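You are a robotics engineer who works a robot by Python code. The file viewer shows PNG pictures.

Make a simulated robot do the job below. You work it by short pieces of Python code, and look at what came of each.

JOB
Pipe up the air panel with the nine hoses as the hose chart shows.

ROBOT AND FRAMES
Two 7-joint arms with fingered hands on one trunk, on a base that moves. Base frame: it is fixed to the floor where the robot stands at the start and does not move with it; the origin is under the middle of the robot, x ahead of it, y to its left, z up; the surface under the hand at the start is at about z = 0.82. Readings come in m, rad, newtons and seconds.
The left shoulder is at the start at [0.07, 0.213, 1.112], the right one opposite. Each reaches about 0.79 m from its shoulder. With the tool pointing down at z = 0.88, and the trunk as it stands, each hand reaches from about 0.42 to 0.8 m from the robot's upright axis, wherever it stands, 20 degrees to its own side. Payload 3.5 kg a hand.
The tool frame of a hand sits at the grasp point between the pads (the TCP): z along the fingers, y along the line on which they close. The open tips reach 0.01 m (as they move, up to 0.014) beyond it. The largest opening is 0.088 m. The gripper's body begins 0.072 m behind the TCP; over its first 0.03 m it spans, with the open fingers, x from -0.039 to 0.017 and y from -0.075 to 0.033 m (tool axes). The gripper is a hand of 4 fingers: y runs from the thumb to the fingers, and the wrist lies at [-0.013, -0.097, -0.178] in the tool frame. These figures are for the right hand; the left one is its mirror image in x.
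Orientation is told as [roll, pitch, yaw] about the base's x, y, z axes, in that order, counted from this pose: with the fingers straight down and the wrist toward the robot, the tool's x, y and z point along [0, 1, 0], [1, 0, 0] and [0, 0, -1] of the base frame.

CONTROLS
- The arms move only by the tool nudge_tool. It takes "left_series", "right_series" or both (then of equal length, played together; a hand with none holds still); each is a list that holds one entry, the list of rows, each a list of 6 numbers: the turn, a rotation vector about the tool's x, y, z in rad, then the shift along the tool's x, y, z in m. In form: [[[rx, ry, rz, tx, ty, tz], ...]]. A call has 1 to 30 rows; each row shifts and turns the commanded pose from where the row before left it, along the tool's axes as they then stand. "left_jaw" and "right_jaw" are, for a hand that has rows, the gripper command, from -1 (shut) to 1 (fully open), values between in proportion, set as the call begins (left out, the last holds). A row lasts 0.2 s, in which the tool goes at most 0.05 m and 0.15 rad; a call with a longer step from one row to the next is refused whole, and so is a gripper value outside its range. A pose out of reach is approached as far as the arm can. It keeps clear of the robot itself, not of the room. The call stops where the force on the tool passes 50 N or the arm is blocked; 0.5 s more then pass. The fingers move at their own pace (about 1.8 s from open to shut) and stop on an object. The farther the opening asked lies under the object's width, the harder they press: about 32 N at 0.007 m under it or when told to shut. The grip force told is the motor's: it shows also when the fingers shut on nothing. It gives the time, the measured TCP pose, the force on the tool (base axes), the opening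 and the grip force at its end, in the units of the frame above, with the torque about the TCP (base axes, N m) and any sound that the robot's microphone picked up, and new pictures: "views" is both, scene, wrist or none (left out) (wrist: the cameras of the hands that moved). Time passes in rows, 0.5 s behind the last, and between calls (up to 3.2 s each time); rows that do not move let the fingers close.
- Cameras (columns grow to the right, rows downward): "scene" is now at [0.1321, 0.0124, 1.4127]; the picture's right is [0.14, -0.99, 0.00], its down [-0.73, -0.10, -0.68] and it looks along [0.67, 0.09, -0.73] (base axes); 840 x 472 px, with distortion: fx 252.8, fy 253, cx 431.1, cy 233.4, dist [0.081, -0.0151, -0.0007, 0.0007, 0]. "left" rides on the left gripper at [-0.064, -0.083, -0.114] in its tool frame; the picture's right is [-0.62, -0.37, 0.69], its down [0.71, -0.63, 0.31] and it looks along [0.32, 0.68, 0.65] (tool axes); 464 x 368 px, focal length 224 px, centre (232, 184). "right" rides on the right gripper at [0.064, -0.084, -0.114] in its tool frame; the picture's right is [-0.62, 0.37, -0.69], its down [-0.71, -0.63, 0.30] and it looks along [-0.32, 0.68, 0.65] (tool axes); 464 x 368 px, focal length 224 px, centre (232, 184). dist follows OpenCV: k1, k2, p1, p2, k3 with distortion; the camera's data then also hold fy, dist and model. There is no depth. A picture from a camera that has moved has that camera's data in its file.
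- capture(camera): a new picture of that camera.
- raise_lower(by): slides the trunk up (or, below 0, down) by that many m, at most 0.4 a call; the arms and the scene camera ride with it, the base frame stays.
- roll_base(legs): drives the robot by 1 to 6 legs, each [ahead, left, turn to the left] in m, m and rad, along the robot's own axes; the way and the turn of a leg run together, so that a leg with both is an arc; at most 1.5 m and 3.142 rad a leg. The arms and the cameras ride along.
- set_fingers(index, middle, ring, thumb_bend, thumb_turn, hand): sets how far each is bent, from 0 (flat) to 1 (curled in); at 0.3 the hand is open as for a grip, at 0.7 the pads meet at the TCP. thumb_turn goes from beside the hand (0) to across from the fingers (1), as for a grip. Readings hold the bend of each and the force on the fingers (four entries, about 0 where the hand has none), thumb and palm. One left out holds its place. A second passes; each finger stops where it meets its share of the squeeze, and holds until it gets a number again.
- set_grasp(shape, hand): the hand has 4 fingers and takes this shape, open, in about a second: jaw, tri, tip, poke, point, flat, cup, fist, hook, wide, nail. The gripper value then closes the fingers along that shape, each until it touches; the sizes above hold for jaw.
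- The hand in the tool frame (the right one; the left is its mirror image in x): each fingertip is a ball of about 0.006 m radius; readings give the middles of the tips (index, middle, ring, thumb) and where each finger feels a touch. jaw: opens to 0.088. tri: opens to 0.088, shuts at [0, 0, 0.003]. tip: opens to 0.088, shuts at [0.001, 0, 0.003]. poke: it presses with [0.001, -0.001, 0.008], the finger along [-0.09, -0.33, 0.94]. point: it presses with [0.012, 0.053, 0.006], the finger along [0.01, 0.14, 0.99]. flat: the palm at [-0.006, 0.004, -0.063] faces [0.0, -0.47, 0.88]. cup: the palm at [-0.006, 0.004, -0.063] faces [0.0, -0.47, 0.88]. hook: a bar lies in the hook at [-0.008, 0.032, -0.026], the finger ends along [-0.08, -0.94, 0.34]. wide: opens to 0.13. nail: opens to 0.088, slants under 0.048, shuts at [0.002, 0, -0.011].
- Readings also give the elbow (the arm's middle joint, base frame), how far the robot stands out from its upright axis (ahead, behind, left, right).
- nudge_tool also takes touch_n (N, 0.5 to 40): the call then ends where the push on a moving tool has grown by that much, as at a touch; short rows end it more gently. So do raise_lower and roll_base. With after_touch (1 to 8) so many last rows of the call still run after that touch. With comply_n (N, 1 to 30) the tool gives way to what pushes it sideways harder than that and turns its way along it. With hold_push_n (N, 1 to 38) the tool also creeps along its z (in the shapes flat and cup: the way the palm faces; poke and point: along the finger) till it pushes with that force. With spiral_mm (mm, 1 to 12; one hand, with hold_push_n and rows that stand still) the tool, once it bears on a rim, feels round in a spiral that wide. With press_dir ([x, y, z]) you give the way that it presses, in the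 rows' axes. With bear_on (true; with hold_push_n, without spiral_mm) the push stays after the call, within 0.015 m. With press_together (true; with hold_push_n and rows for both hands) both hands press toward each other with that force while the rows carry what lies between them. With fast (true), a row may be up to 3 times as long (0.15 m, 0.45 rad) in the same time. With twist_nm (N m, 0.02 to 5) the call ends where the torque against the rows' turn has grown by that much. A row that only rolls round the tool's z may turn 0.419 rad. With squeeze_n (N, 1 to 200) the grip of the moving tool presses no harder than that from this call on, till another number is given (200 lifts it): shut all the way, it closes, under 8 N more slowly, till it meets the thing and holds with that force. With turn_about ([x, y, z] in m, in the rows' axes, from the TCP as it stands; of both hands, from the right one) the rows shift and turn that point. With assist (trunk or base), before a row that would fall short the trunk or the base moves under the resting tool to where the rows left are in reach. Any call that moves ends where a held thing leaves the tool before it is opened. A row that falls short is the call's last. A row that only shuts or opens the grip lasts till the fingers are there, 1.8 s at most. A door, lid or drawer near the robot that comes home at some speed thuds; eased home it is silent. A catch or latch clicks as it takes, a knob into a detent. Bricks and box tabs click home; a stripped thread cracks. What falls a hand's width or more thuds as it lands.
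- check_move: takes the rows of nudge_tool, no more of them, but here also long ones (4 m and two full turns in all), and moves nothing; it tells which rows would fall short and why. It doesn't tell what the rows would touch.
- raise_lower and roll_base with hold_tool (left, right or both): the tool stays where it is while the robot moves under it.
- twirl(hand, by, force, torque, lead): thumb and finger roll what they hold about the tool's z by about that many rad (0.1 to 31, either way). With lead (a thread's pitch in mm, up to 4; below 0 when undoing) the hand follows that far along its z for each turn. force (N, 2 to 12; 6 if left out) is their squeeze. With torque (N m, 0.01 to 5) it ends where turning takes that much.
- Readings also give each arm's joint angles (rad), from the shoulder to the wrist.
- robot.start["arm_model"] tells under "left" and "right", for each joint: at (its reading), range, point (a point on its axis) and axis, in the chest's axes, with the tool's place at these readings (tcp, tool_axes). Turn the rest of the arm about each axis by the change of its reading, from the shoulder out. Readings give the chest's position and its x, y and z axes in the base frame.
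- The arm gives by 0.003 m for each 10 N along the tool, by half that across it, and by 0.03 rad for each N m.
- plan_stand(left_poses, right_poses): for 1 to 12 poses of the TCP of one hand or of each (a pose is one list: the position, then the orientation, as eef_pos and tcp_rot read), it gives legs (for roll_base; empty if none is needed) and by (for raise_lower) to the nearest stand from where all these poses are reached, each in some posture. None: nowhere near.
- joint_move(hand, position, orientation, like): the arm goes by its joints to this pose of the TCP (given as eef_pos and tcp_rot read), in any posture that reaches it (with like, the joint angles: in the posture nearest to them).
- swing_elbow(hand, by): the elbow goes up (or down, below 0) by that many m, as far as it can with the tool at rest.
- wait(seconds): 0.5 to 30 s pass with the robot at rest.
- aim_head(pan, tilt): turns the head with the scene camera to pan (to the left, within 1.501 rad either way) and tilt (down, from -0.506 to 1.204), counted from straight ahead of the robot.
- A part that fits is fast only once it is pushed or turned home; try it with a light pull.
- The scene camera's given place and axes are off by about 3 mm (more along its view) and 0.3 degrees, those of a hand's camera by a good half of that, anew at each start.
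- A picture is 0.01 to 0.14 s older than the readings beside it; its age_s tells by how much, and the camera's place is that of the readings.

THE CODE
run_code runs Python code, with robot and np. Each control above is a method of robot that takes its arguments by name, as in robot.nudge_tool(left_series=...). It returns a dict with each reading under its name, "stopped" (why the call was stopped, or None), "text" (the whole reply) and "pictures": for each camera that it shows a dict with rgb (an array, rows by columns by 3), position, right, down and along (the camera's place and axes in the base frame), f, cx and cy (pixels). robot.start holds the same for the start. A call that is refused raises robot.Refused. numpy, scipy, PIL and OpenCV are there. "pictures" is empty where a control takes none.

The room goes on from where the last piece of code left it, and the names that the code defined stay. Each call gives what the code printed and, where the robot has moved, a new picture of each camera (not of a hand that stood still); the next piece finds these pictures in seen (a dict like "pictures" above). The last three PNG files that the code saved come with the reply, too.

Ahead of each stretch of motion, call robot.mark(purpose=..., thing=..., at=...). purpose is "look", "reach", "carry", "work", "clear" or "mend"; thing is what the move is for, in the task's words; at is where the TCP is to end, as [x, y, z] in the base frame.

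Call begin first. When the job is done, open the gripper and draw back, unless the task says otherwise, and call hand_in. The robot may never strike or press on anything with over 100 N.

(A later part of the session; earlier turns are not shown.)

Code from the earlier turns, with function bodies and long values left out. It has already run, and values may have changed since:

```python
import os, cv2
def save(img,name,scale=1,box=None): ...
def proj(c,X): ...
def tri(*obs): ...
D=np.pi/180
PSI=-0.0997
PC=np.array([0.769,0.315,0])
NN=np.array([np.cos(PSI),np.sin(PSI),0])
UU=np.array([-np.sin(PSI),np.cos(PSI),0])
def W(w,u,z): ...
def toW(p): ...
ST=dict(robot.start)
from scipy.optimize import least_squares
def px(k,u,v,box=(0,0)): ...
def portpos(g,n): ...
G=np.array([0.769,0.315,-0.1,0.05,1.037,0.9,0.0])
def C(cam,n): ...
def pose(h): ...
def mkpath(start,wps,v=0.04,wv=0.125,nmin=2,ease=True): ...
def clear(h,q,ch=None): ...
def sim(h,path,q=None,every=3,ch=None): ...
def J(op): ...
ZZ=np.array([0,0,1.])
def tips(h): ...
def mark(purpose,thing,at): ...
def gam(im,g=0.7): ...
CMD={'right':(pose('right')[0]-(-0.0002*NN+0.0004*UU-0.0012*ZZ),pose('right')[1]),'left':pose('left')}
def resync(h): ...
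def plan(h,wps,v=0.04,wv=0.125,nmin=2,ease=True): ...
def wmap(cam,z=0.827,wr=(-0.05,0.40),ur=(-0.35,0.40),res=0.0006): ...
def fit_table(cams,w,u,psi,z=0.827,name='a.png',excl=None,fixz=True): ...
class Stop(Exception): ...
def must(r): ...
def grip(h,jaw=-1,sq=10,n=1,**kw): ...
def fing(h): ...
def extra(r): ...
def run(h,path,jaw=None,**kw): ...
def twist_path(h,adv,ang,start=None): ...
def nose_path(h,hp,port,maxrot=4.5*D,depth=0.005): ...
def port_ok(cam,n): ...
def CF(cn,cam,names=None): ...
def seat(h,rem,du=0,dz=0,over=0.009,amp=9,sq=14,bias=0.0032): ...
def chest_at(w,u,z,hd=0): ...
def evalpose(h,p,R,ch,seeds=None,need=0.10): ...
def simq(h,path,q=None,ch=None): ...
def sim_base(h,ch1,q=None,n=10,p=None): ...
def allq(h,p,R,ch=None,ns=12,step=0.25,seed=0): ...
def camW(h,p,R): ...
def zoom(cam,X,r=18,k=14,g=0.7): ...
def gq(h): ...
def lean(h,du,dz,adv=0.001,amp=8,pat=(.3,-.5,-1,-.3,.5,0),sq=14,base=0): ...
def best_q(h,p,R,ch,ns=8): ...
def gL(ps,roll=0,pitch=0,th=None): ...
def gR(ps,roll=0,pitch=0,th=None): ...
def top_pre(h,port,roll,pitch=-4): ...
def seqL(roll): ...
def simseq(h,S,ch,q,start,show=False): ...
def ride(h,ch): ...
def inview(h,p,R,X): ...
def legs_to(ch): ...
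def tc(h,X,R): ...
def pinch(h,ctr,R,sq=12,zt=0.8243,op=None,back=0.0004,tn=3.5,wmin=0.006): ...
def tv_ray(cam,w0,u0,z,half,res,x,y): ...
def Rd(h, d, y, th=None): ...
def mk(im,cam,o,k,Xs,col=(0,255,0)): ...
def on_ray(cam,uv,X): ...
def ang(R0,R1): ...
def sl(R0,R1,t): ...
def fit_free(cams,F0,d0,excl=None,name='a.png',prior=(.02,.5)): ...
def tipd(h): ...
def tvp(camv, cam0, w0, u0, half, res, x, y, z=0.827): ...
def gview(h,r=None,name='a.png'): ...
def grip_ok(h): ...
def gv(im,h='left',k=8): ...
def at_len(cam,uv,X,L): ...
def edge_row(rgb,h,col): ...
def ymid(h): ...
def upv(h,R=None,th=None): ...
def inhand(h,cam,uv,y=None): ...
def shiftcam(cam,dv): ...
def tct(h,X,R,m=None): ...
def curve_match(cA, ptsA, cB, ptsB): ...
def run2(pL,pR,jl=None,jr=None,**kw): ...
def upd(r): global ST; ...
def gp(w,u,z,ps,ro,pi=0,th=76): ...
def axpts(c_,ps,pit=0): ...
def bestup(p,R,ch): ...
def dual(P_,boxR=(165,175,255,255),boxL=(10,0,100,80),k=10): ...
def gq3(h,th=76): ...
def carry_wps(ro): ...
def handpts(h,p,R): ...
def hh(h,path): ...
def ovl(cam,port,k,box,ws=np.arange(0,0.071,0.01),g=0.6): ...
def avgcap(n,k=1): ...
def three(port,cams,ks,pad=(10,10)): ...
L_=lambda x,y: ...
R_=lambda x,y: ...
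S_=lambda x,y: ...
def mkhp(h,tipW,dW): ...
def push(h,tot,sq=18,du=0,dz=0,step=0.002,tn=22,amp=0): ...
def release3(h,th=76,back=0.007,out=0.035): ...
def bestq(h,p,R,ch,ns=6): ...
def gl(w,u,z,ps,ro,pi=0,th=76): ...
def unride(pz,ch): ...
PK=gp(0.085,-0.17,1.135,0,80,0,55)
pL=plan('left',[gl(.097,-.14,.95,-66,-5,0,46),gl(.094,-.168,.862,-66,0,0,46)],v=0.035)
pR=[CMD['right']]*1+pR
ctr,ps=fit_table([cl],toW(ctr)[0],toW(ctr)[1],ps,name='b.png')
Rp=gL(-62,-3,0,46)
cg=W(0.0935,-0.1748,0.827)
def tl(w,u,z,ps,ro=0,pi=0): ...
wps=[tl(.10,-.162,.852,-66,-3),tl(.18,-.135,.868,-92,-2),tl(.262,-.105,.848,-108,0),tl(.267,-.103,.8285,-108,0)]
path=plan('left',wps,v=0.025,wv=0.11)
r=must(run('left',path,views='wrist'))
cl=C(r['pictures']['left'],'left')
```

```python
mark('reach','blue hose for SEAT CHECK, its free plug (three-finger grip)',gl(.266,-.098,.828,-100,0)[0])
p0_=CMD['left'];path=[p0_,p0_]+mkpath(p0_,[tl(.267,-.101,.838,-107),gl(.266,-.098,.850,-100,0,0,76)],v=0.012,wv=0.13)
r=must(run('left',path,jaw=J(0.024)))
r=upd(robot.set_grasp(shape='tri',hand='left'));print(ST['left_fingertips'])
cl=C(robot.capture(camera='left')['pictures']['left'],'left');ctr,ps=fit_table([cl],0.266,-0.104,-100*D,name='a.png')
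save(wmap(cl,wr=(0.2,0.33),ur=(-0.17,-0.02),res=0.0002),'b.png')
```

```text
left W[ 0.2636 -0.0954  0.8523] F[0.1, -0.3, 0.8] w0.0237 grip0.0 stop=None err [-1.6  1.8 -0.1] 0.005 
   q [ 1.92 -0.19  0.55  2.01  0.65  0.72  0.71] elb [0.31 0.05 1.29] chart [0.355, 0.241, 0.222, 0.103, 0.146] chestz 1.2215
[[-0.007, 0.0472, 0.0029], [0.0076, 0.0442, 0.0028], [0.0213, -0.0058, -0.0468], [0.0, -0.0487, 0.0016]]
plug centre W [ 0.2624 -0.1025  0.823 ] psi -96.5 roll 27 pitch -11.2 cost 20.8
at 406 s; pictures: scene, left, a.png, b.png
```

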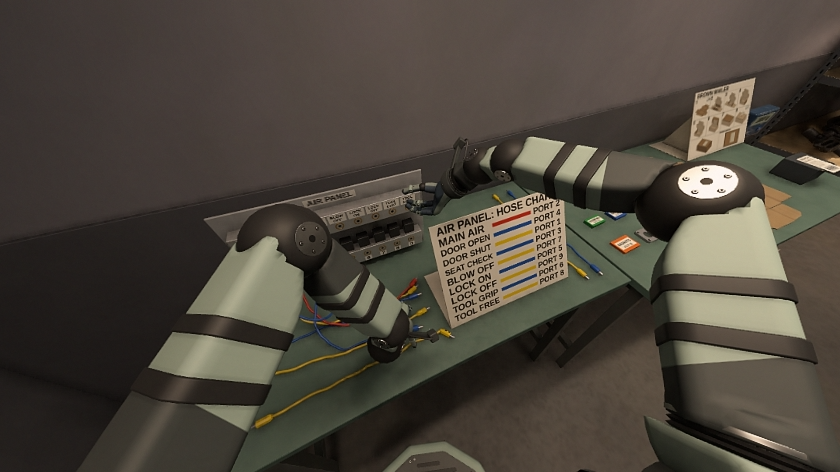

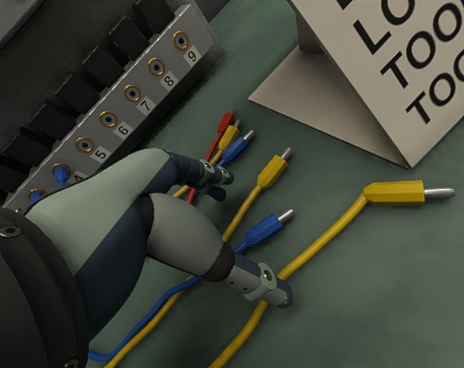

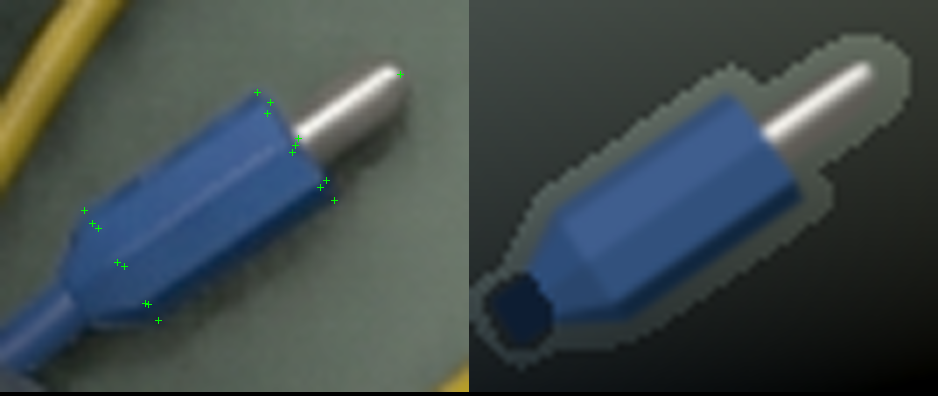

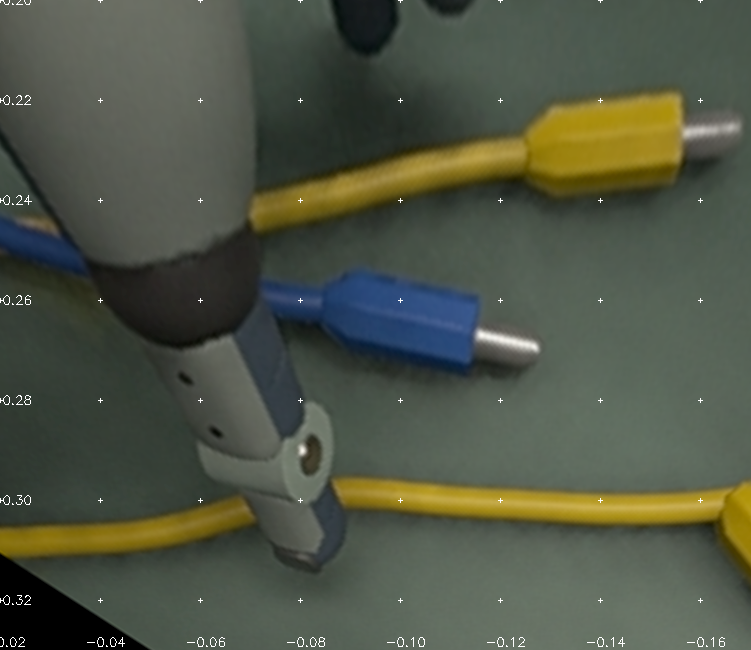

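```python
def dvec(ps,pit=0): return np.array([np.cos(PSI+ps*D)*np.cos(pit*D),np.sin(PSI+ps*D)*np.cos(pit*D),np.sin(pit*D)])
def pick3(h,w,u,ps,pit=0,s=0.0175,op=0.024,th=78,ro=0,zt=0.8255,pre=0.014,sq=8,wait=4):
    R=(gL if h=='left' else gR)(ps,ro,pit,th);X=W(w,u,0)-(s-0.012)*dvec(ps);X[2]=zt;pg=tct(h,X,R)
    off=0.6*(CMD[h][0]-pose(h)[0]);off[2]=0;pg=pg+off
    path=plan(h,[(pg+pre*ZZ,R)],v=0.012,nmin=wait,ease=False) if CMD[h][0][2]>pg[2]+pre+0.002 else []
    if path: must(run(h,path,jaw=J(op)))
    print('   above',np.round(toW(tips(h))[[0,1,3]],4).tolist(),ST[h+'_width'])
    if ST[h+'_width']>op+0.005: raise Stop('still wide')
    path=plan(h,[(pg,R)],v=0.005,ease=False);path.append((path[-1][0]+0.0005*ZZ,R))
    r=run(h,path,touch_n=3,after_touch=1);zz=toW(tips(h))[[0,1,3]];print('   down',np.round(zz,4).tolist())
    if zz[:,2].min()>zt+0.0045: raise Stop('not down')
    r=grip(h,sq=sq,n=4,views='wrist');gq3(h,th)
    im=r['pictures'][h]['rgb'];im=im[:,::-1] if h=='left' else im
    save(cv2.resize(gam(im[175:255,165:255],0.6),None,fx=9,fy=9,interpolation=cv2.INTER_CUBIC),'a.png');return r
r=pick3('left',0.265,-0.1025,-100,pit=-2,wait=6)
```

```text
left W[ 0.2638 -0.0977  0.8411] F[0.3, 0.4, -0.7] w0.0256 grip2.2 stop=None err [ 0.2 -0.5 -0.8] 0.006 
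   q [ 1.87 -0.2   0.6   1.96  0.77  0.68  0.7 ] elb [0.31 0.04 1.28] chart [0.345, 0.233, 0.212, 0.103, 0.137] chestz 1.2188
   above [[0.2459, -0.109, 0.8391], [0.2458, -0.0955, 0.8369], [0.2827, -0.0945, 0.8386]] 0.0256
left W[ 0.2621 -0.0967  0.8329] F[0.0, -1.0, 1.3] w0.0248 grip0.0 stop=stopped in row 4 (left hand): the force on the tool changed by as much as was asked; the commanded pose now lies on the row's line, as far along as the tool got err [-1.5  0.6  4.5] 0.007 
   q [ 1.84 -0.21  0.58  1.94  0.75  0.69  0.69] elb [0.31 0.04 1.27] chart [0.338, 0.228, 0.209, 0.105, 0.133] chestz 1.2188
   down [[0.2455, -0.1077, 0.8321], [0.2434, -0.0936, 0.8281], [0.281, -0.0934, 0.8303]]
left W[ 0.2621 -0.0965  0.833 ] F[0.0, 0.8, -0.9] w0.0087 grip5.3 stop=None 
   q [ 1.84 -0.21  0.58  1.94  0.75  0.69  0.69] elb [0.31 0.04 1.27] chart [0.338, 0.228, 0.209, 0.105, 0.133] chestz 1.2188
   tips [-0.0075, 0.0089, 0.0026] [0.0006, -0.0139, 0.0021] ff [2.3, 3.1, 0.0, 0.0, 4.9, 0.0] touch [[-0.0076, 0.0054, 0.003], [0.0069, 0.0034, 0.0046], None, [0.0, -0.0084, 0.0031]] t 411.4
   gq3 (out,fwd) [(0.4, 0.2), (-0.2, 1.0), (0.9, 0.8)] ff [2.3, 3.1, 0.0, 0.0, 4.9, 0.0] tips [[-7.5, 8.9, 2.6], [7.9, 7.9, 4.6], [0.6, -13.9, 2.1]] w 0.0087 grip 5.3
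at 411 s; pictures: scene, left, a.png
```

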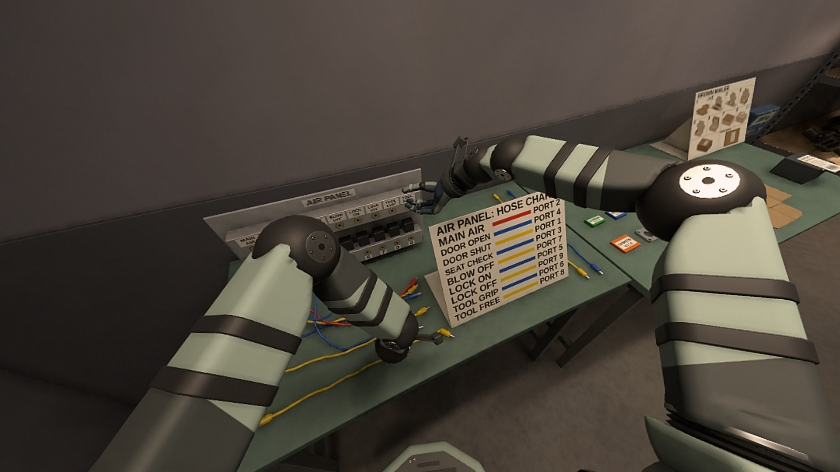

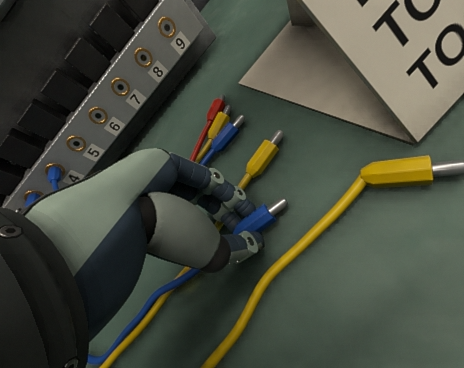

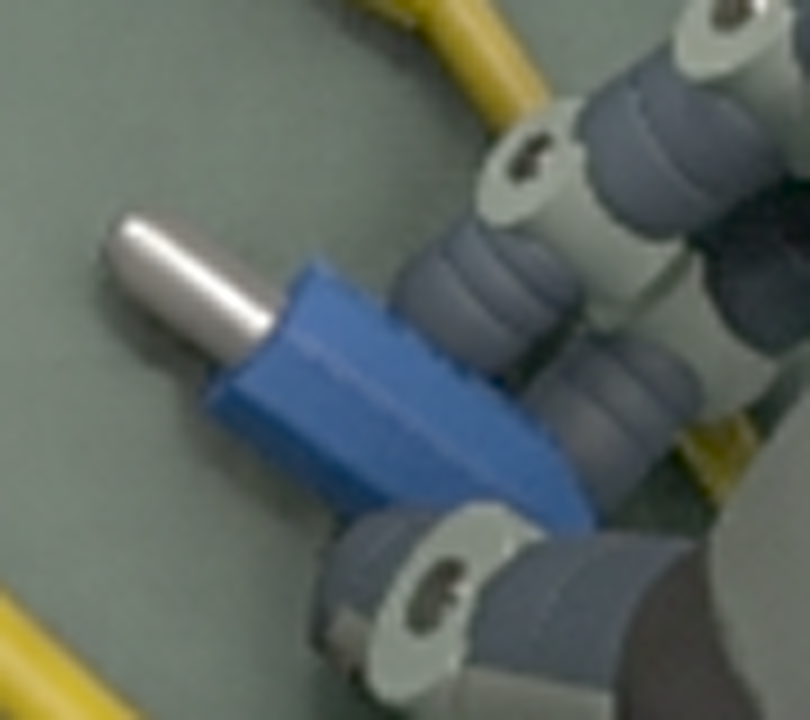

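```python
ref_im=r['pictures']['left']['rgb'].copy();resync('left')
def topw(port,ro,gap=0.046,th=78,h='left'):
    u=toW(portpos(G,port))[1];return (gl if h=='left' else gp)(gap,u,1.0285+(0.001 if h=='left' else 0),0,ro,1,th)
wps=[gl(.258,-.09,.855,-96,-8,0,78),gl(.20,-.025,.945,-55,-35,3,78),gl(.10,.04,1.022,-12,-42,2,78),topw('T4',-42)]
path=plan('left',wps,v=0.028,wv=0.11);print(hh('left',path));q=sim('left',path+[topw('T4',-42,0.016)],every=4)
if min(hh('left',path))>0.055 and simq('left',path)[1]>0.06:
    mark('carry','blue hose into SEAT CHECK',topw('T4',-42,0.016)[0])
    r=must(run('left',path,views='both'));gq3('left',78)
    cl=CF('left',r['pictures']['left']);cs=CF('scene',r['pictures']['scene']);cr=CF('right',robot.capture(camera='right')['pictures']['right'])
    ims,bs=three('T4',[cl,cr,cs],[9,14,20],(12,12));print(bs,[i.shape for i in ims]);save(ims[0],'a.png');save(ims[1],'b.png');save(ims[2],'c.png')
```

```text
[0.195, 0.186, 0.182, 0.181, 0.169, 0.155, 0.145, 0.14, 0.139, 0.143, 0.151, 0.163, 0.175, 0.186, 0.199, 0.205, 0.209, 0.213, 0.212, 0.211]
3 [2.   0.04 0.64 1.98 0.65 0.36 0.71] e0.000 m0.45 elb [0.29 0.11 1.32] chart [0.409, 0.239, 0.212, 0.123, 0.125]
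7 [2.1  0.29 0.66 1.97 0.65 0.06 0.85] e0.000 m0.55 elb [0.28 0.18 1.35] chart [0.478, 0.267, 0.233, 0.158, 0.135]
11 [ 2.2   0.47  0.66  1.92  0.71 -0.15  1.06] e0.000 m0.59 elb [0.29 0.24 1.36] chart [0.53, 0.312, 0.271, 0.197, 0.184]
15 [ 2.27  0.56  0.66  1.79  0.82 -0.3   1.3 ] e0.000 m0.65 elb [0.3  0.27 1.37] chart [0.551, 0.351, 0.313, 0.241, 0.264]
19 [ 2.19  0.47  0.65  1.46  0.88 -0.46  1.43] e0.000 m0.59 elb [0.29 0.24 1.36] chart [0.529, 0.349, 0.327, 0.276, 0.321]
20 [ 2.13  0.41  0.63  1.27  0.86 -0.54  1.36] e0.000 m0.60 elb [0.28 0.22 1.35] chart [0.507, 0.345, 0.334, 0.288, 0.336]
left W[0.0476 0.0538 1.0302] F[-0.7, -0.4, -0.1] w0.0079 grip5.4 stop=None err [ 0.8  1.8 -0.7] 0.009 
   q [ 2.22  0.48  0.64  1.5   0.87 -0.44  1.46] elb [0.29 0.24 1.36] chart [0.532, 0.351, 0.328, 0.275, 0.321] chestz 1.218
   gq3 (out,fwd) [(-0.7, -1.8), (-0.4, 1.9), (0.7, 0.1)] ff [2.7, 2.3, 0.0, 0.1, 5.0, 0.0] tips [[-8.5, 9.1, 4.0], [7.9, 7.9, 4.6], [-0.8, -13.5, 1.9]] w 0.0079 grip 5.4
  refs [] 
  refs ['T1', 'T4', 'T5', 'T6', 'T7', 'T8', 'P5', 'P6', 'P7', 'P8', 'P9'] camfix scene [ 0.   0.1 -0.1 -0.5  0.2 -0.5] [-0.09  0.04  0.06 -0.03 -0.07  0.02 -0.05  0.04 -0.05  0.04  0.02  0.    0.06 -0.09  0.02  0.02 -0.   -0.04  0.07  0.08  0.09 -0.06]
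  refs ['T5', 'T6', 'T7', 'T8', 'T9', 'P6', 'P7', 'P8', 'P9'] camfix right [-0.7  0.4 -0.9 -1.2  0.  -0.6] [-0.01  0.18 -0.02 -0.06 -0.13  0.01 -0.07 -0.03 -0.13  0.04  0.07  0.35  0.1  -0.02  0.3  -0.41 -0.09  0.04]
[(211, 169, 314, 255), (151, 233, 212, 276), (308, 218, 336, 260)] [(774, 927, 3), (602, 854, 3), (840, 560, 3)]
at 416 s; pictures: scene, left, a.png, b.png, c.png
```

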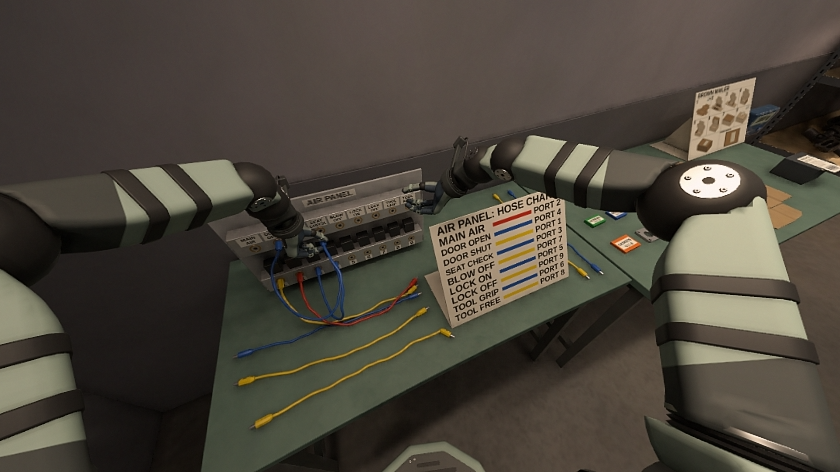

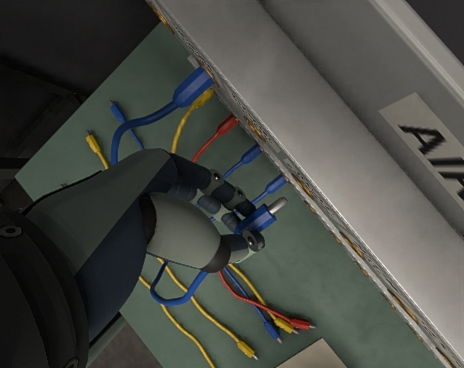

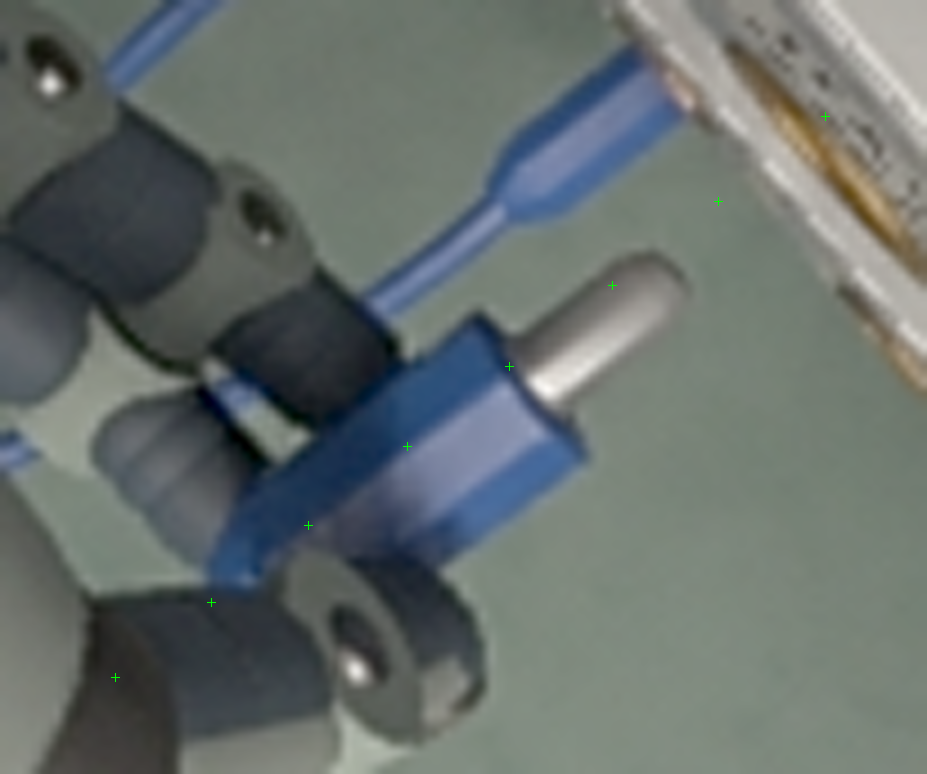

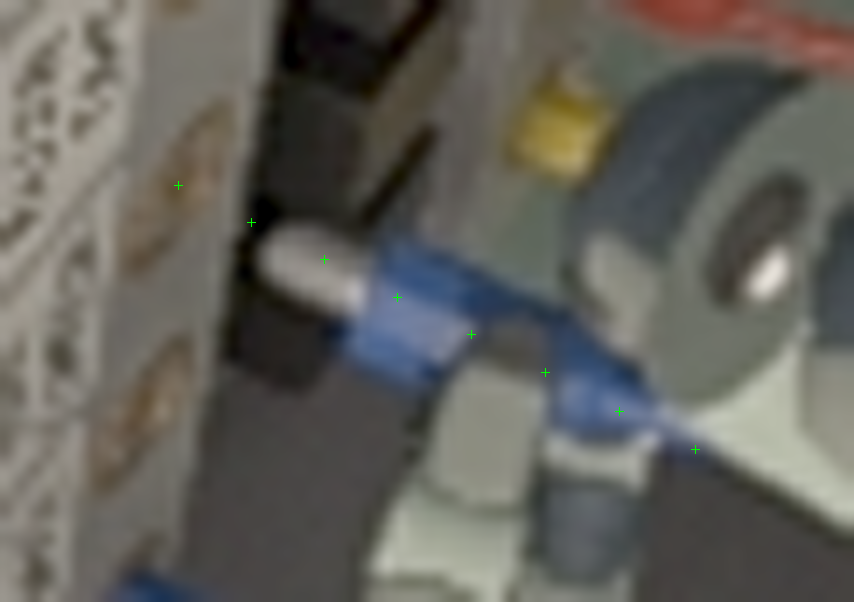

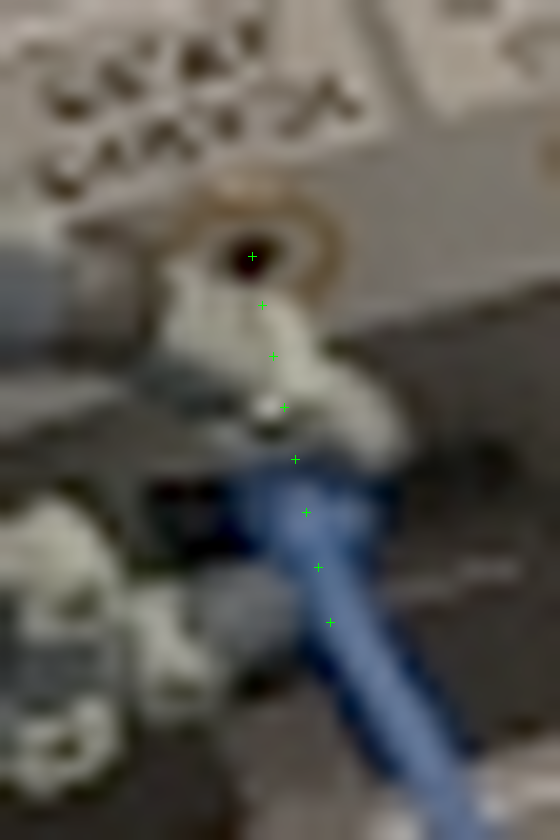

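```python
def ringovl(cam,ports,k,box,rr=0.0115):
    im=cv2.resize(gam(cam['rgb'][box[1]:box[3],box[0]:box[2]],0.7),None,fx=k,fy=k,interpolation=cv2.INTER_CUBIC)
    for n in ports: mk(im,cam,box[:2],k,[portpos(G,n)+rr*(np.cos(a_)*UU+np.sin(a_)*ZZ) for a_ in np.arange(4)*np.pi/2])
    return im
save(ringovl(cl,['T3','T4','T5','P4','P3'],7,(225,100,380,270)),'a.png')
im=cv2.resize(gam(cr['rgb'][130:300,140:220],0.7),None,fx=6,fy=6,interpolation=cv2.INTER_CUBIC);save(ringovl(cr,['T3','T4','T5','T6','T7'],6,(140,130,220,300)),'b.png')
```

```text
at 416 s; pictures: a.png, b.png
```

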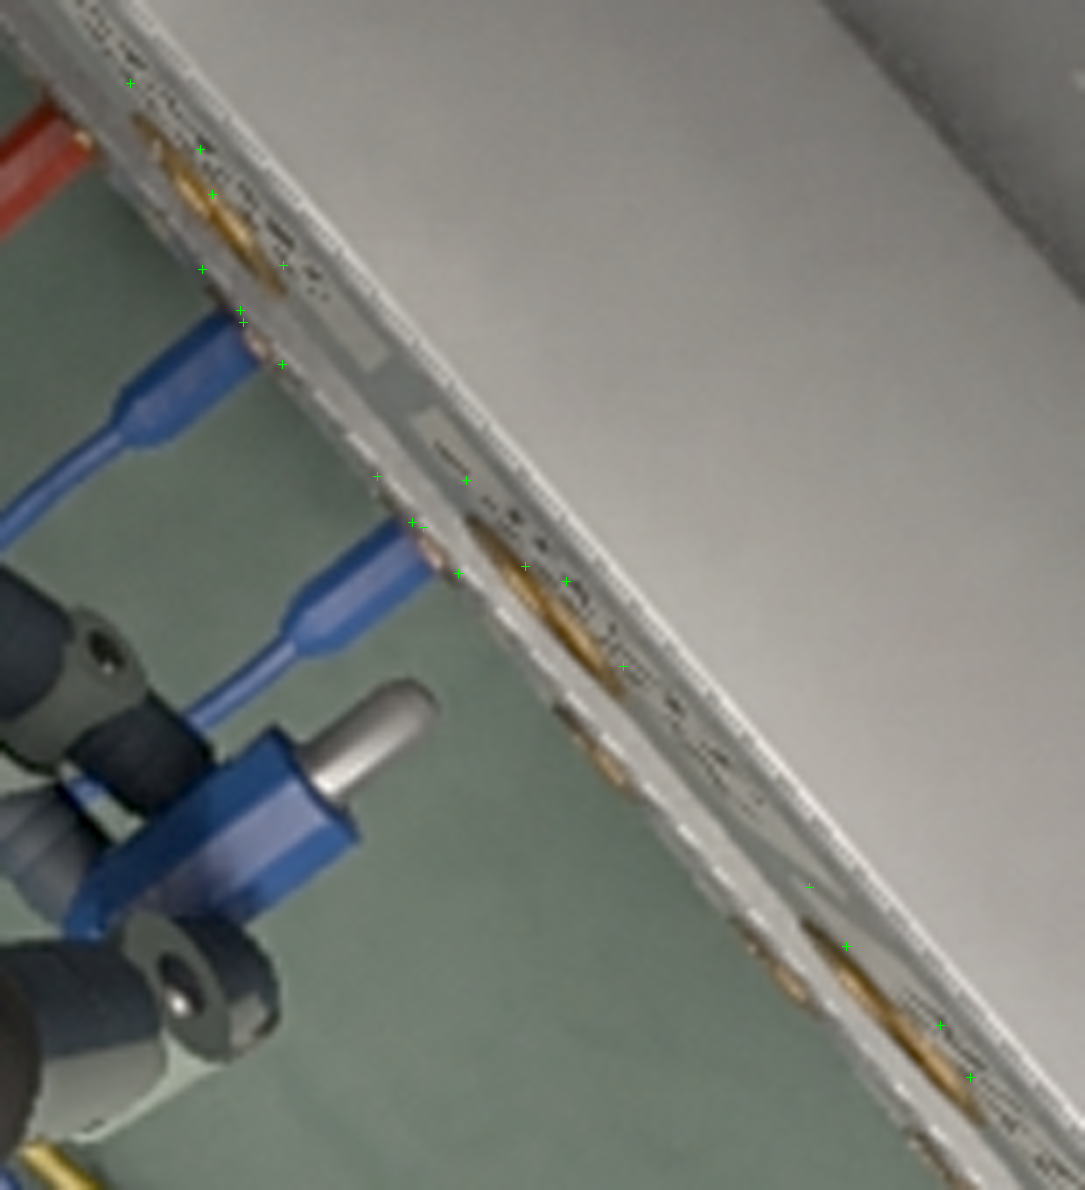

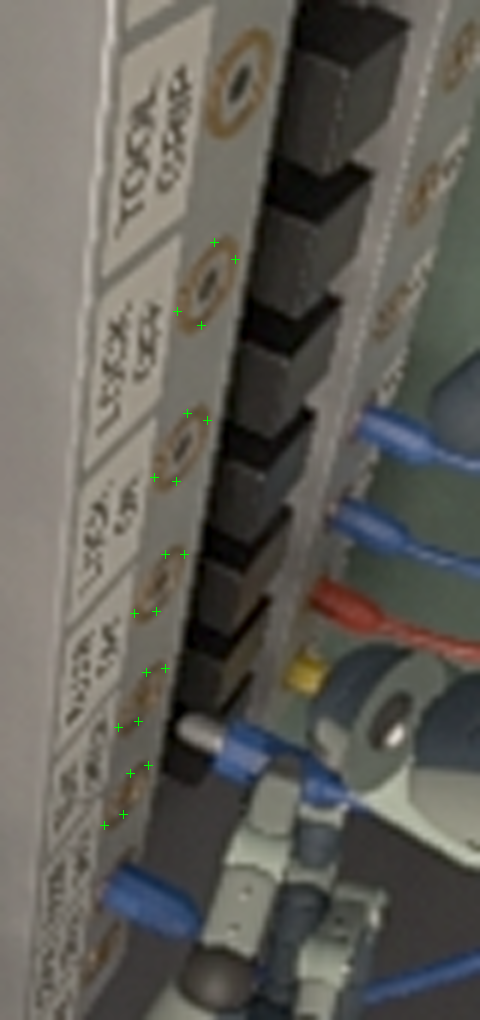

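```python
def ringfix(cam,obs,k,org):
    # obs: port -> (pixel of +u end, pixel of -u end) in a crop
    def f(t):
        c2=dict(cam);c2['position']=cam['position']+t;o=[]
        for n,(a_,b_) in obs.items():
            m=(np.array(px(k,*a_,org))+px(k,*b_,org))/2
            e=proj(c2,np.array([portpos(G,n)+0.0115*UU,portpos(G,n)-0.0115*UU])).mean(0);o+=list((e-m)/0.4)
        return np.r_[o,t/0.003]
    s=least_squares(f,np.zeros(3),x_scale=.001);c2=dict(cam);c2['position']=cam['position']+s.x;print('shift W',np.round(toW(PC+s.x)*1000,1),np.round(s.fun[:-3]*.4,1));return c2
cl2=ringfix(cl,{'T3':((133,115),(285,296)),'T4':((468,517),(626,697)),'T5':((803,920),(983,1122)),'P4':((383,492),(460,585))},7,(225,100))
O_=lambda x,y:(cl2,*px(9,x,y,bs[0][:2]));R_=lambda x,y:(cr,*px(14,x,y,bs[1][:2]));S_=lambda x,y:(cs,*px(20,x,y,bs[2][:2]))
for n,o in (('tip',[O_(678,268),R_(256,243)]),('front',[O_(532,385),R_(372,297)]),('rear',[R_(640,412),S_(320,560)])):
    X,e=tri(*o);print(n,toW(X),e)
print(toW(tips('left')))
```

```text
shift W [-1.9  2.6 -1. ] [-0.1 -0.   0.1  0.   0.2 -0.3 -0.4  0.5]
tip [0.0127 0.0507 1.0303] [0.0008, 0.0008]
front [0.0274 0.0507 1.0296] [0.0, 0.0]
rear [0.0616 0.0489 1.0293] [0.0013, 0.0013]
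[[0.0383 0.0592 1.0227]
 [0.0541 0.0556 1.0202]
 [0.0814 0.083  1.068 ]
 [0.0465 0.0427 1.038 ]]
at 416 s; pictures: none, as the robot has not moved
```

```python
def insert3(h,port,tipW,dW,thing,first=0.0185,sq=19):
    hp=mkhp(h,tipW,dW);print('T',np.round(hp['T'],4),'d',np.round(hp['d'],3))
    r=run(h,nose_path(h,hp,port,maxrot=3*D,depth=0.005),touch_n=4);gq3(h,78)
    p,R=pose(h);tw=toW(p+R@hp['T']);print('tip now',tw)
    if r['stopped'] or np.linalg.norm(ST[h+'_contact_force'])>3: return hp,False
    mark('work',thing,p+0.012*NN)
    r=push(h,first,sq=sq,amp=3,tn=20);ok='snap' in r['text'];p,R=pose(h);print('tip now',toW(p+R@hp['T']))
    return hp,ok
hp,ok=insert3('left','T4',(0.013,0.0507,1.030),(-1,0.015,0.02),'blue hose into SEAT CHECK');print(ok)
cr=CF('right',robot.capture(camera='right')['pictures']['right']);save(ovl(cr,'T4',14,bs[1]),'a.png')
```

```text
T [-0.0332 -0.0018  0.0101] d [-0.979  0.01   0.205]
left W[0.0327 0.0532 1.0284] F[0.1, -0.1, 1.3] w0.0093 grip5.8 stop=None err [ 2.5  0.3 -1.2] 0.006 
   q [ 2.18  0.44  0.62  1.38  0.86 -0.51  1.4 ] elb [0.29 0.23 1.36] chart [0.52, 0.349, 0.332, 0.282, 0.329] chestz 1.218
   gq3 (out,fwd) [(0.4, 0.8), (0.4, 0.4), (0.6, -0.6)] ff [2.6, 2.6, 0.0, 0.0, 5.1, 0.0] tips [[-6.3, 9.7, 2.6], [6.8, 8.1, 3.5], [-0.8, -13.5, 1.9]] w 0.0093 grip 5.8
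tip now [-0.0018  0.0495  1.0275]
left W[0.0206 0.0528 1.0296] F[-15.8, 3.4, 1.9] w0.0072 grip18.8 stop=None err [ 8.3 -0.2  0.3] 0.016 
   q [ 2.13  0.39  0.6   1.25  0.85 -0.6   1.35] elb [0.28 0.21 1.35] chart [0.507, 0.346, 0.336, 0.287, 0.335] chestz 1.2186
   extra: []
F w,u,z [16.0722  1.698   1.9   ]
   gq3 (out,fwd) [(1.1, -0.8), (-0.7, 2.9), (-0.3, 1.1)] ff [9.7, 10.9, 0.0, 0.1, 19.0, 0.0] tips [[-8.2, 7.1, 2.2], [13.8, 7.6, 3.7], [5.0, -11.5, 2.4]] w 0.0072 grip 18.8
tip now [-0.0139  0.0491  1.028 ]
False
  refs ['T5', 'T6', 'T7', 'T8', 'T9', 'P7', 'P8', 'P9'] camfix right [-0.7 -0.2  0.1 -0.1 -0.9  0.2] [ 0.05 -0.12 -0.04 -0.01 -0.06 -0.03 -0.01 -0.05 -0.07  0.   -0.02  0.28  0.14 -0.07 -0.06  0.01]
at 421 s; pictures: scene, left, a.png
```

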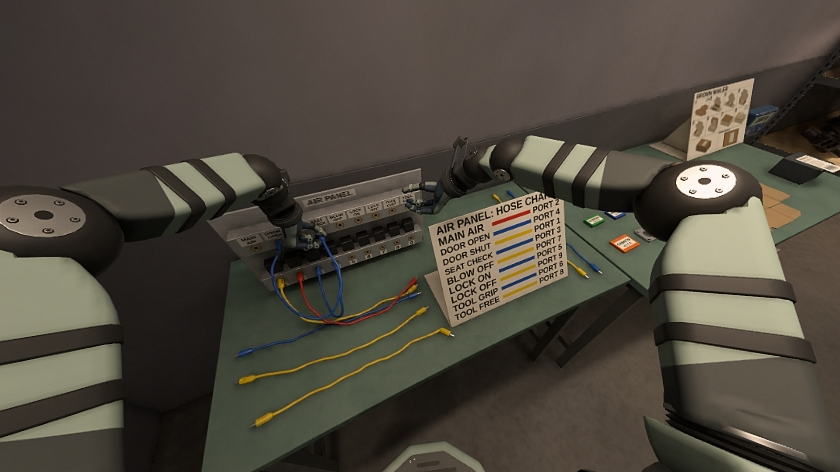

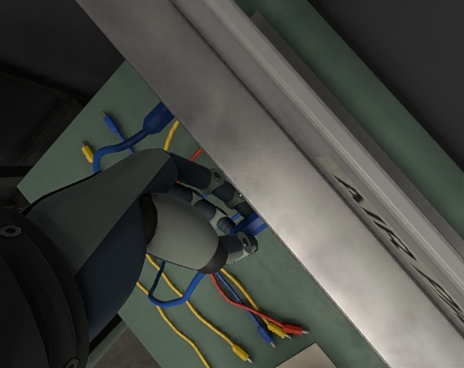

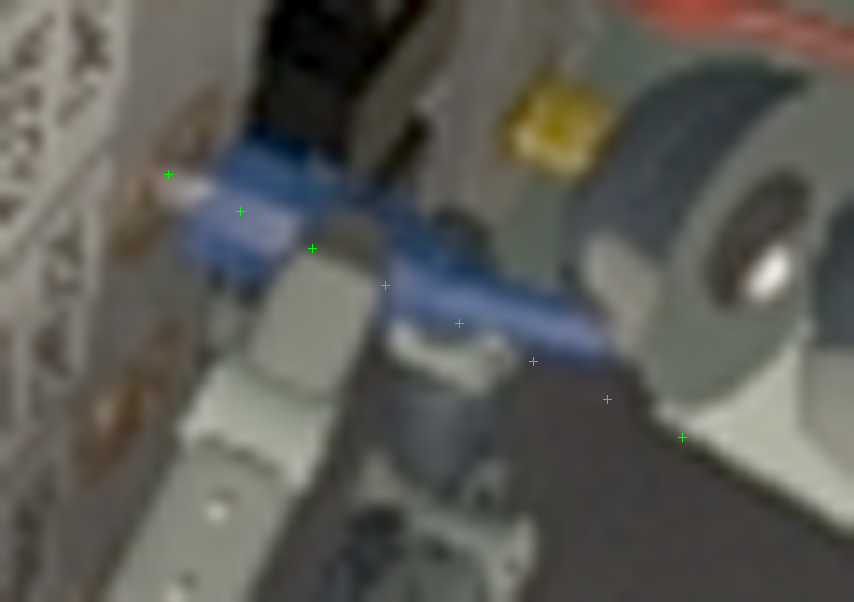

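```python
def lean3(h,du,dz,adv=0.001,amp=6,pat=(.3,-.5,-1,-.3,.5,0),sq=19):
    n=len(pat);path=twist_path(h,[adv*min(1,(i+1)/3) for i in range(n)],[amp*x for x in pat])
    path=[(p+(du*UU+dz*ZZ)*min(1,(i+1)/3),R) for i,(p,R) in enumerate(path)]
    r=run(h,path,jaw=-1,squeeze_n=sq);extra(r);print('F w,u,z',toW(PC+np.array(ST[h+'_contact_force'])));gq3(h,78);return r
r=lean3('left',0.0,0.0022,0.0005)
cr=CF('right',robot.capture(camera='right')['pictures']['right']);save(ovl(cr,'T4',14,bs[1]),'a.png')
```

```text
left W[0.0203 0.054  1.0288] F[-14.5, 3.9, 1.4] w0.0071 grip18.8 stop=None err [ 8.4  0.9 -2.7] 0.015 
   q [ 2.13  0.39  0.6   1.25  0.85 -0.6   1.35] elb [0.28 0.21 1.35] chart [0.507, 0.346, 0.336, 0.287, 0.335] chestz 1.2186
   extra: []
F w,u,z [14.8329  2.3336  1.4   ]
   gq3 (out,fwd) [(-0.3, 0.0), (-1.6, 2.6), (-0.2, 1.1)] ff [9.5, 11.7, 0.0, 0.0, 18.4, 0.0] tips [[-8.4, 7.4, 2.6], [13.8, 7.6, 3.7], [5.0, -11.5, 2.4]] w 0.0071 grip 18.8
  refs ['T5', 'T6', 'T7', 'T8', 'T9', 'P6', 'P7', 'P8', 'P9'] camfix right [-0.6 -0.2  0.1 -0.7 -1.7 -0.1] [ 0.03 -0.13  0.06 -0.08  0.05 -0.1  -0.02 -0.01 -0.06 -0.02  0.   -0.07 -0.32  0.8   0.01 -0.    0.1  -0.28]
at 422 s; pictures: scene, a.png
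```

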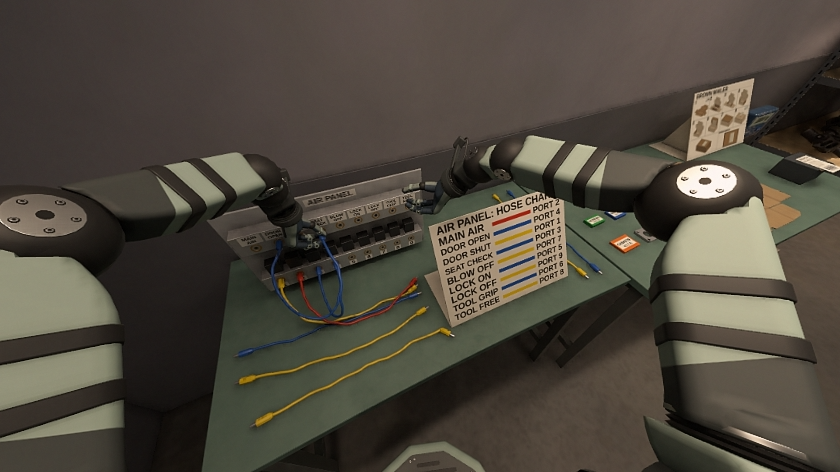

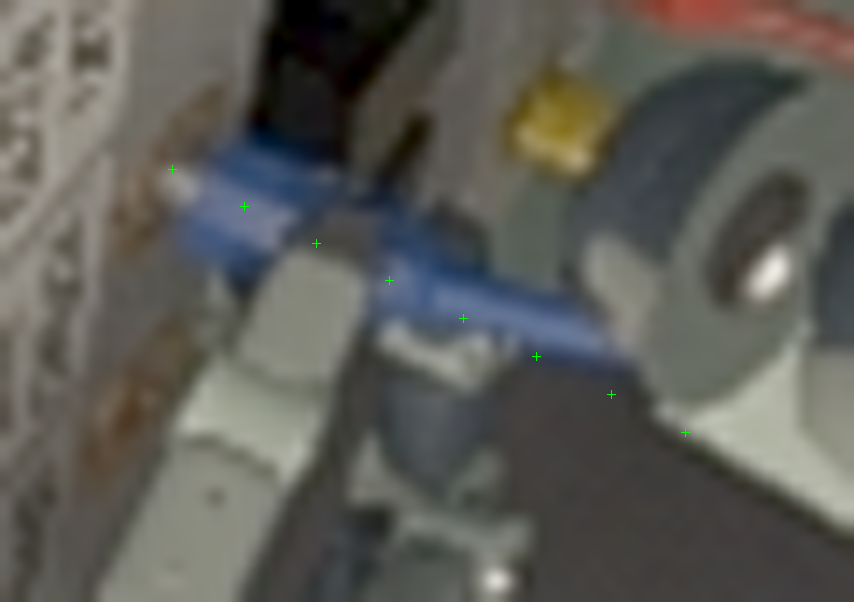

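```python
r=lean3('left',0.0015,0.0012,0.003,sq=20)
cr=CF('right',robot.capture(camera='right')['pictures']['right']);save(ovl(cr,'T4',14,bs[1]),'a.png')
```

```text
left W[0.0186 0.0549 1.0316] F[-17.7, 2.2, -1.5] w0.0056 grip19.4 stop=None err [ 9.8  0.4 -1.1] 0.018 
   q [ 2.13  0.38  0.59  1.23  0.85 -0.61  1.34] elb [0.28 0.22 1.35] chart [0.504, 0.346, 0.338, 0.289, 0.337] chestz 1.2183
   extra: []
F w,u,z [17.8336  0.3024 -1.5   ]
   gq3 (out,fwd) [(-0.0, 0.7), (-0.5, 1.6), (-0.7, 0.1)] ff [9.5, 13.3, 0.0, 0.0, 19.6, 0.0] tips [[-6.6, 7.9, 2.9], [12.2, 8.0, 4.1], [5.0, -11.5, 2.4]] w 0.0056 grip 19.4
  refs ['T5', 'T6', 'T7', 'T8', 'T9', 'P7', 'P8', 'P9'] camfix right [-0.1 -0.8 -0.4  0.1  0.9  1.2] [ 0.04  0.02 -0.   -0.05 -0.04 -0.13 -0.04 -0.07 -0.11 -0.13  0.04  0.27  0.1   0.22  0.1  -0.12]
at 424 s; pictures: scene, a.png
```

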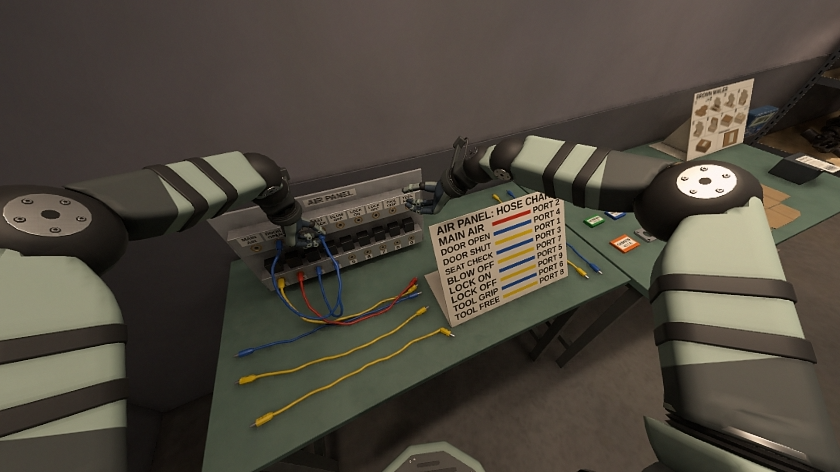

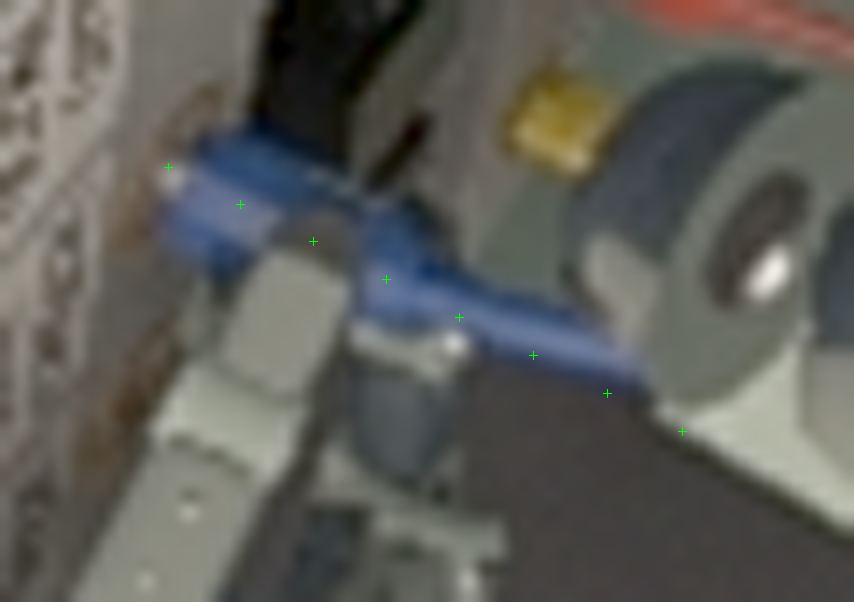

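```python
r=lean3('left',-0.0003,0.0,0.004,sq=22)
cr=CF('right',robot.capture(camera='right')['pictures']['right']);save(ovl(cr,'T4',14,bs[1]),'a.png')
```

```text
left W[0.0139 0.0547 1.0305] F[-18.0, 3.8, -2.3] w0.0045 grip22.2 stop=None err [ 9.   0.5 -2.2] 0.022 
   q [ 2.12  0.37  0.58  1.2   0.85 -0.63  1.34] elb [0.28 0.21 1.34] chart [0.5, 0.346, 0.339, 0.291, 0.34] chestz 1.2183
   extra: []
F w,u,z [18.3023  1.8614 -2.3   ]
   gq3 (out,fwd) [(-0.6, -0.2), (0.6, -0.6), (0.3, 0.3)] ff [11.9, 12.2, 0.0, 0.0, 22.7, 0.0] tips [[-8.0, 7.0, 3.9], [7.7, 8.1, 4.4], [8.3, -11.4, 0.5]] w 0.0045 grip 22.2
  refs ['T5', 'T6', 'T7', 'T8', 'T9', 'P6', 'P7', 'P8', 'P9'] camfix right [-0.2 -0.8 -0.  -0.3  0.8  0.7] [ 0.25 -0.19 -0.02 -0.12 -0.11 -0.07 -0.05 -0.13 -0.09 -0.1   0.11  0.18 -0.29  0.65  0.09  0.01  0.15 -0.16]
at 426 s; pictures: scene, left, a.png
```

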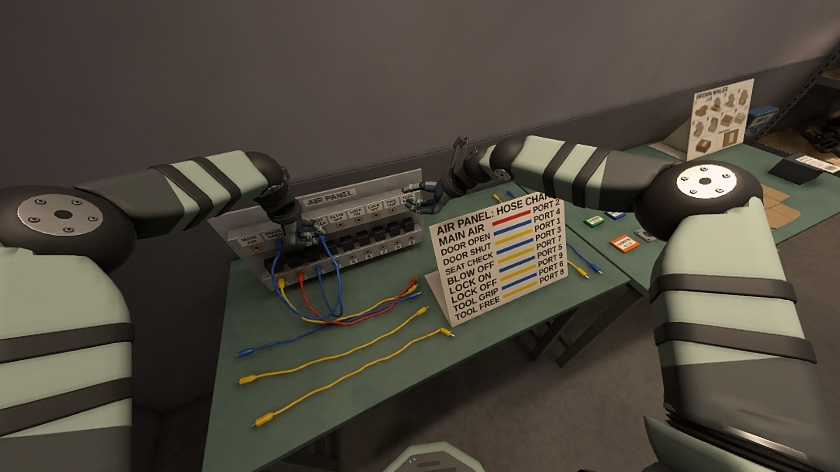

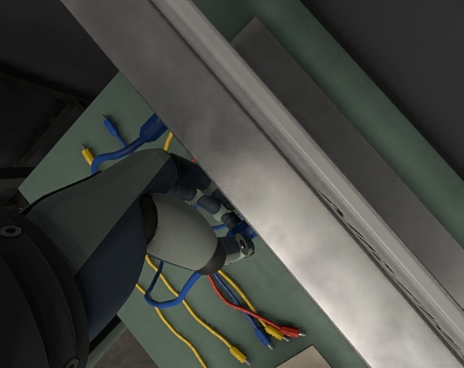

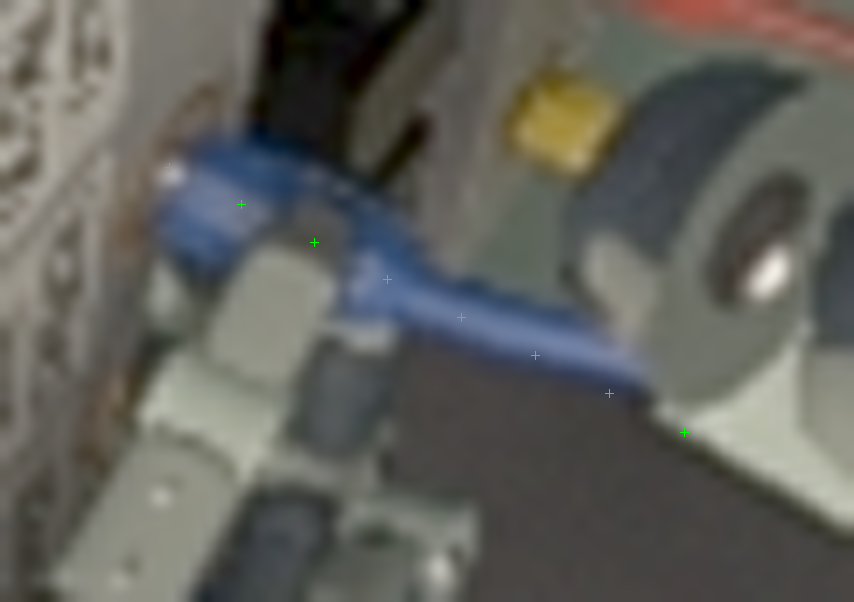

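```python
r=lean3('left',-0.0022,0.0016,0.0005,amp=5,sq=20)
cr=CF('right',robot.capture(camera='right')['pictures']['right'],['T5','T6','T7','T8']);save(ovl(cr,'T4',14,bs[1]),'a.png')
```

```text
left W[0.0109 0.0539 1.0312] F[-11.8, 4.2, -2.6] w0.0045 grip21.0 stop=None err [ 6.5  1.8 -3.1] 0.016 
   q [ 2.12  0.36  0.58  1.19  0.85 -0.63  1.34] elb [0.28 0.21 1.34] chart [0.498, 0.345, 0.339, 0.291, 0.341] chestz 1.2184
   >> heard: snap
   extra: ['heard: snap']
F w,u,z [12.1802  2.9194 -2.6   ]
   gq3 (out,fwd) [(-1.5, 0.4), (-0.0, 0.2), (0.9, -0.6)] ff [12.1, 12.5, 0.0, 0.0, 19.2, 0.0] tips [[-4.9, 7.8, 4.2], [5.8, 7.8, 3.9], [6.9, -11.5, 0.9]] w 0.0045 grip 21.0
  refs ['T5', 'T6', 'T7', 'T8'] camfix right [-0.4 -0.  -0.2 -0.1 -0.9 -0.2] [ 0.04  0.03  0.01  0.03 -0.09  0.   -0.01 -0.06]
at 427 s; pictures: scene, left, a.png
```

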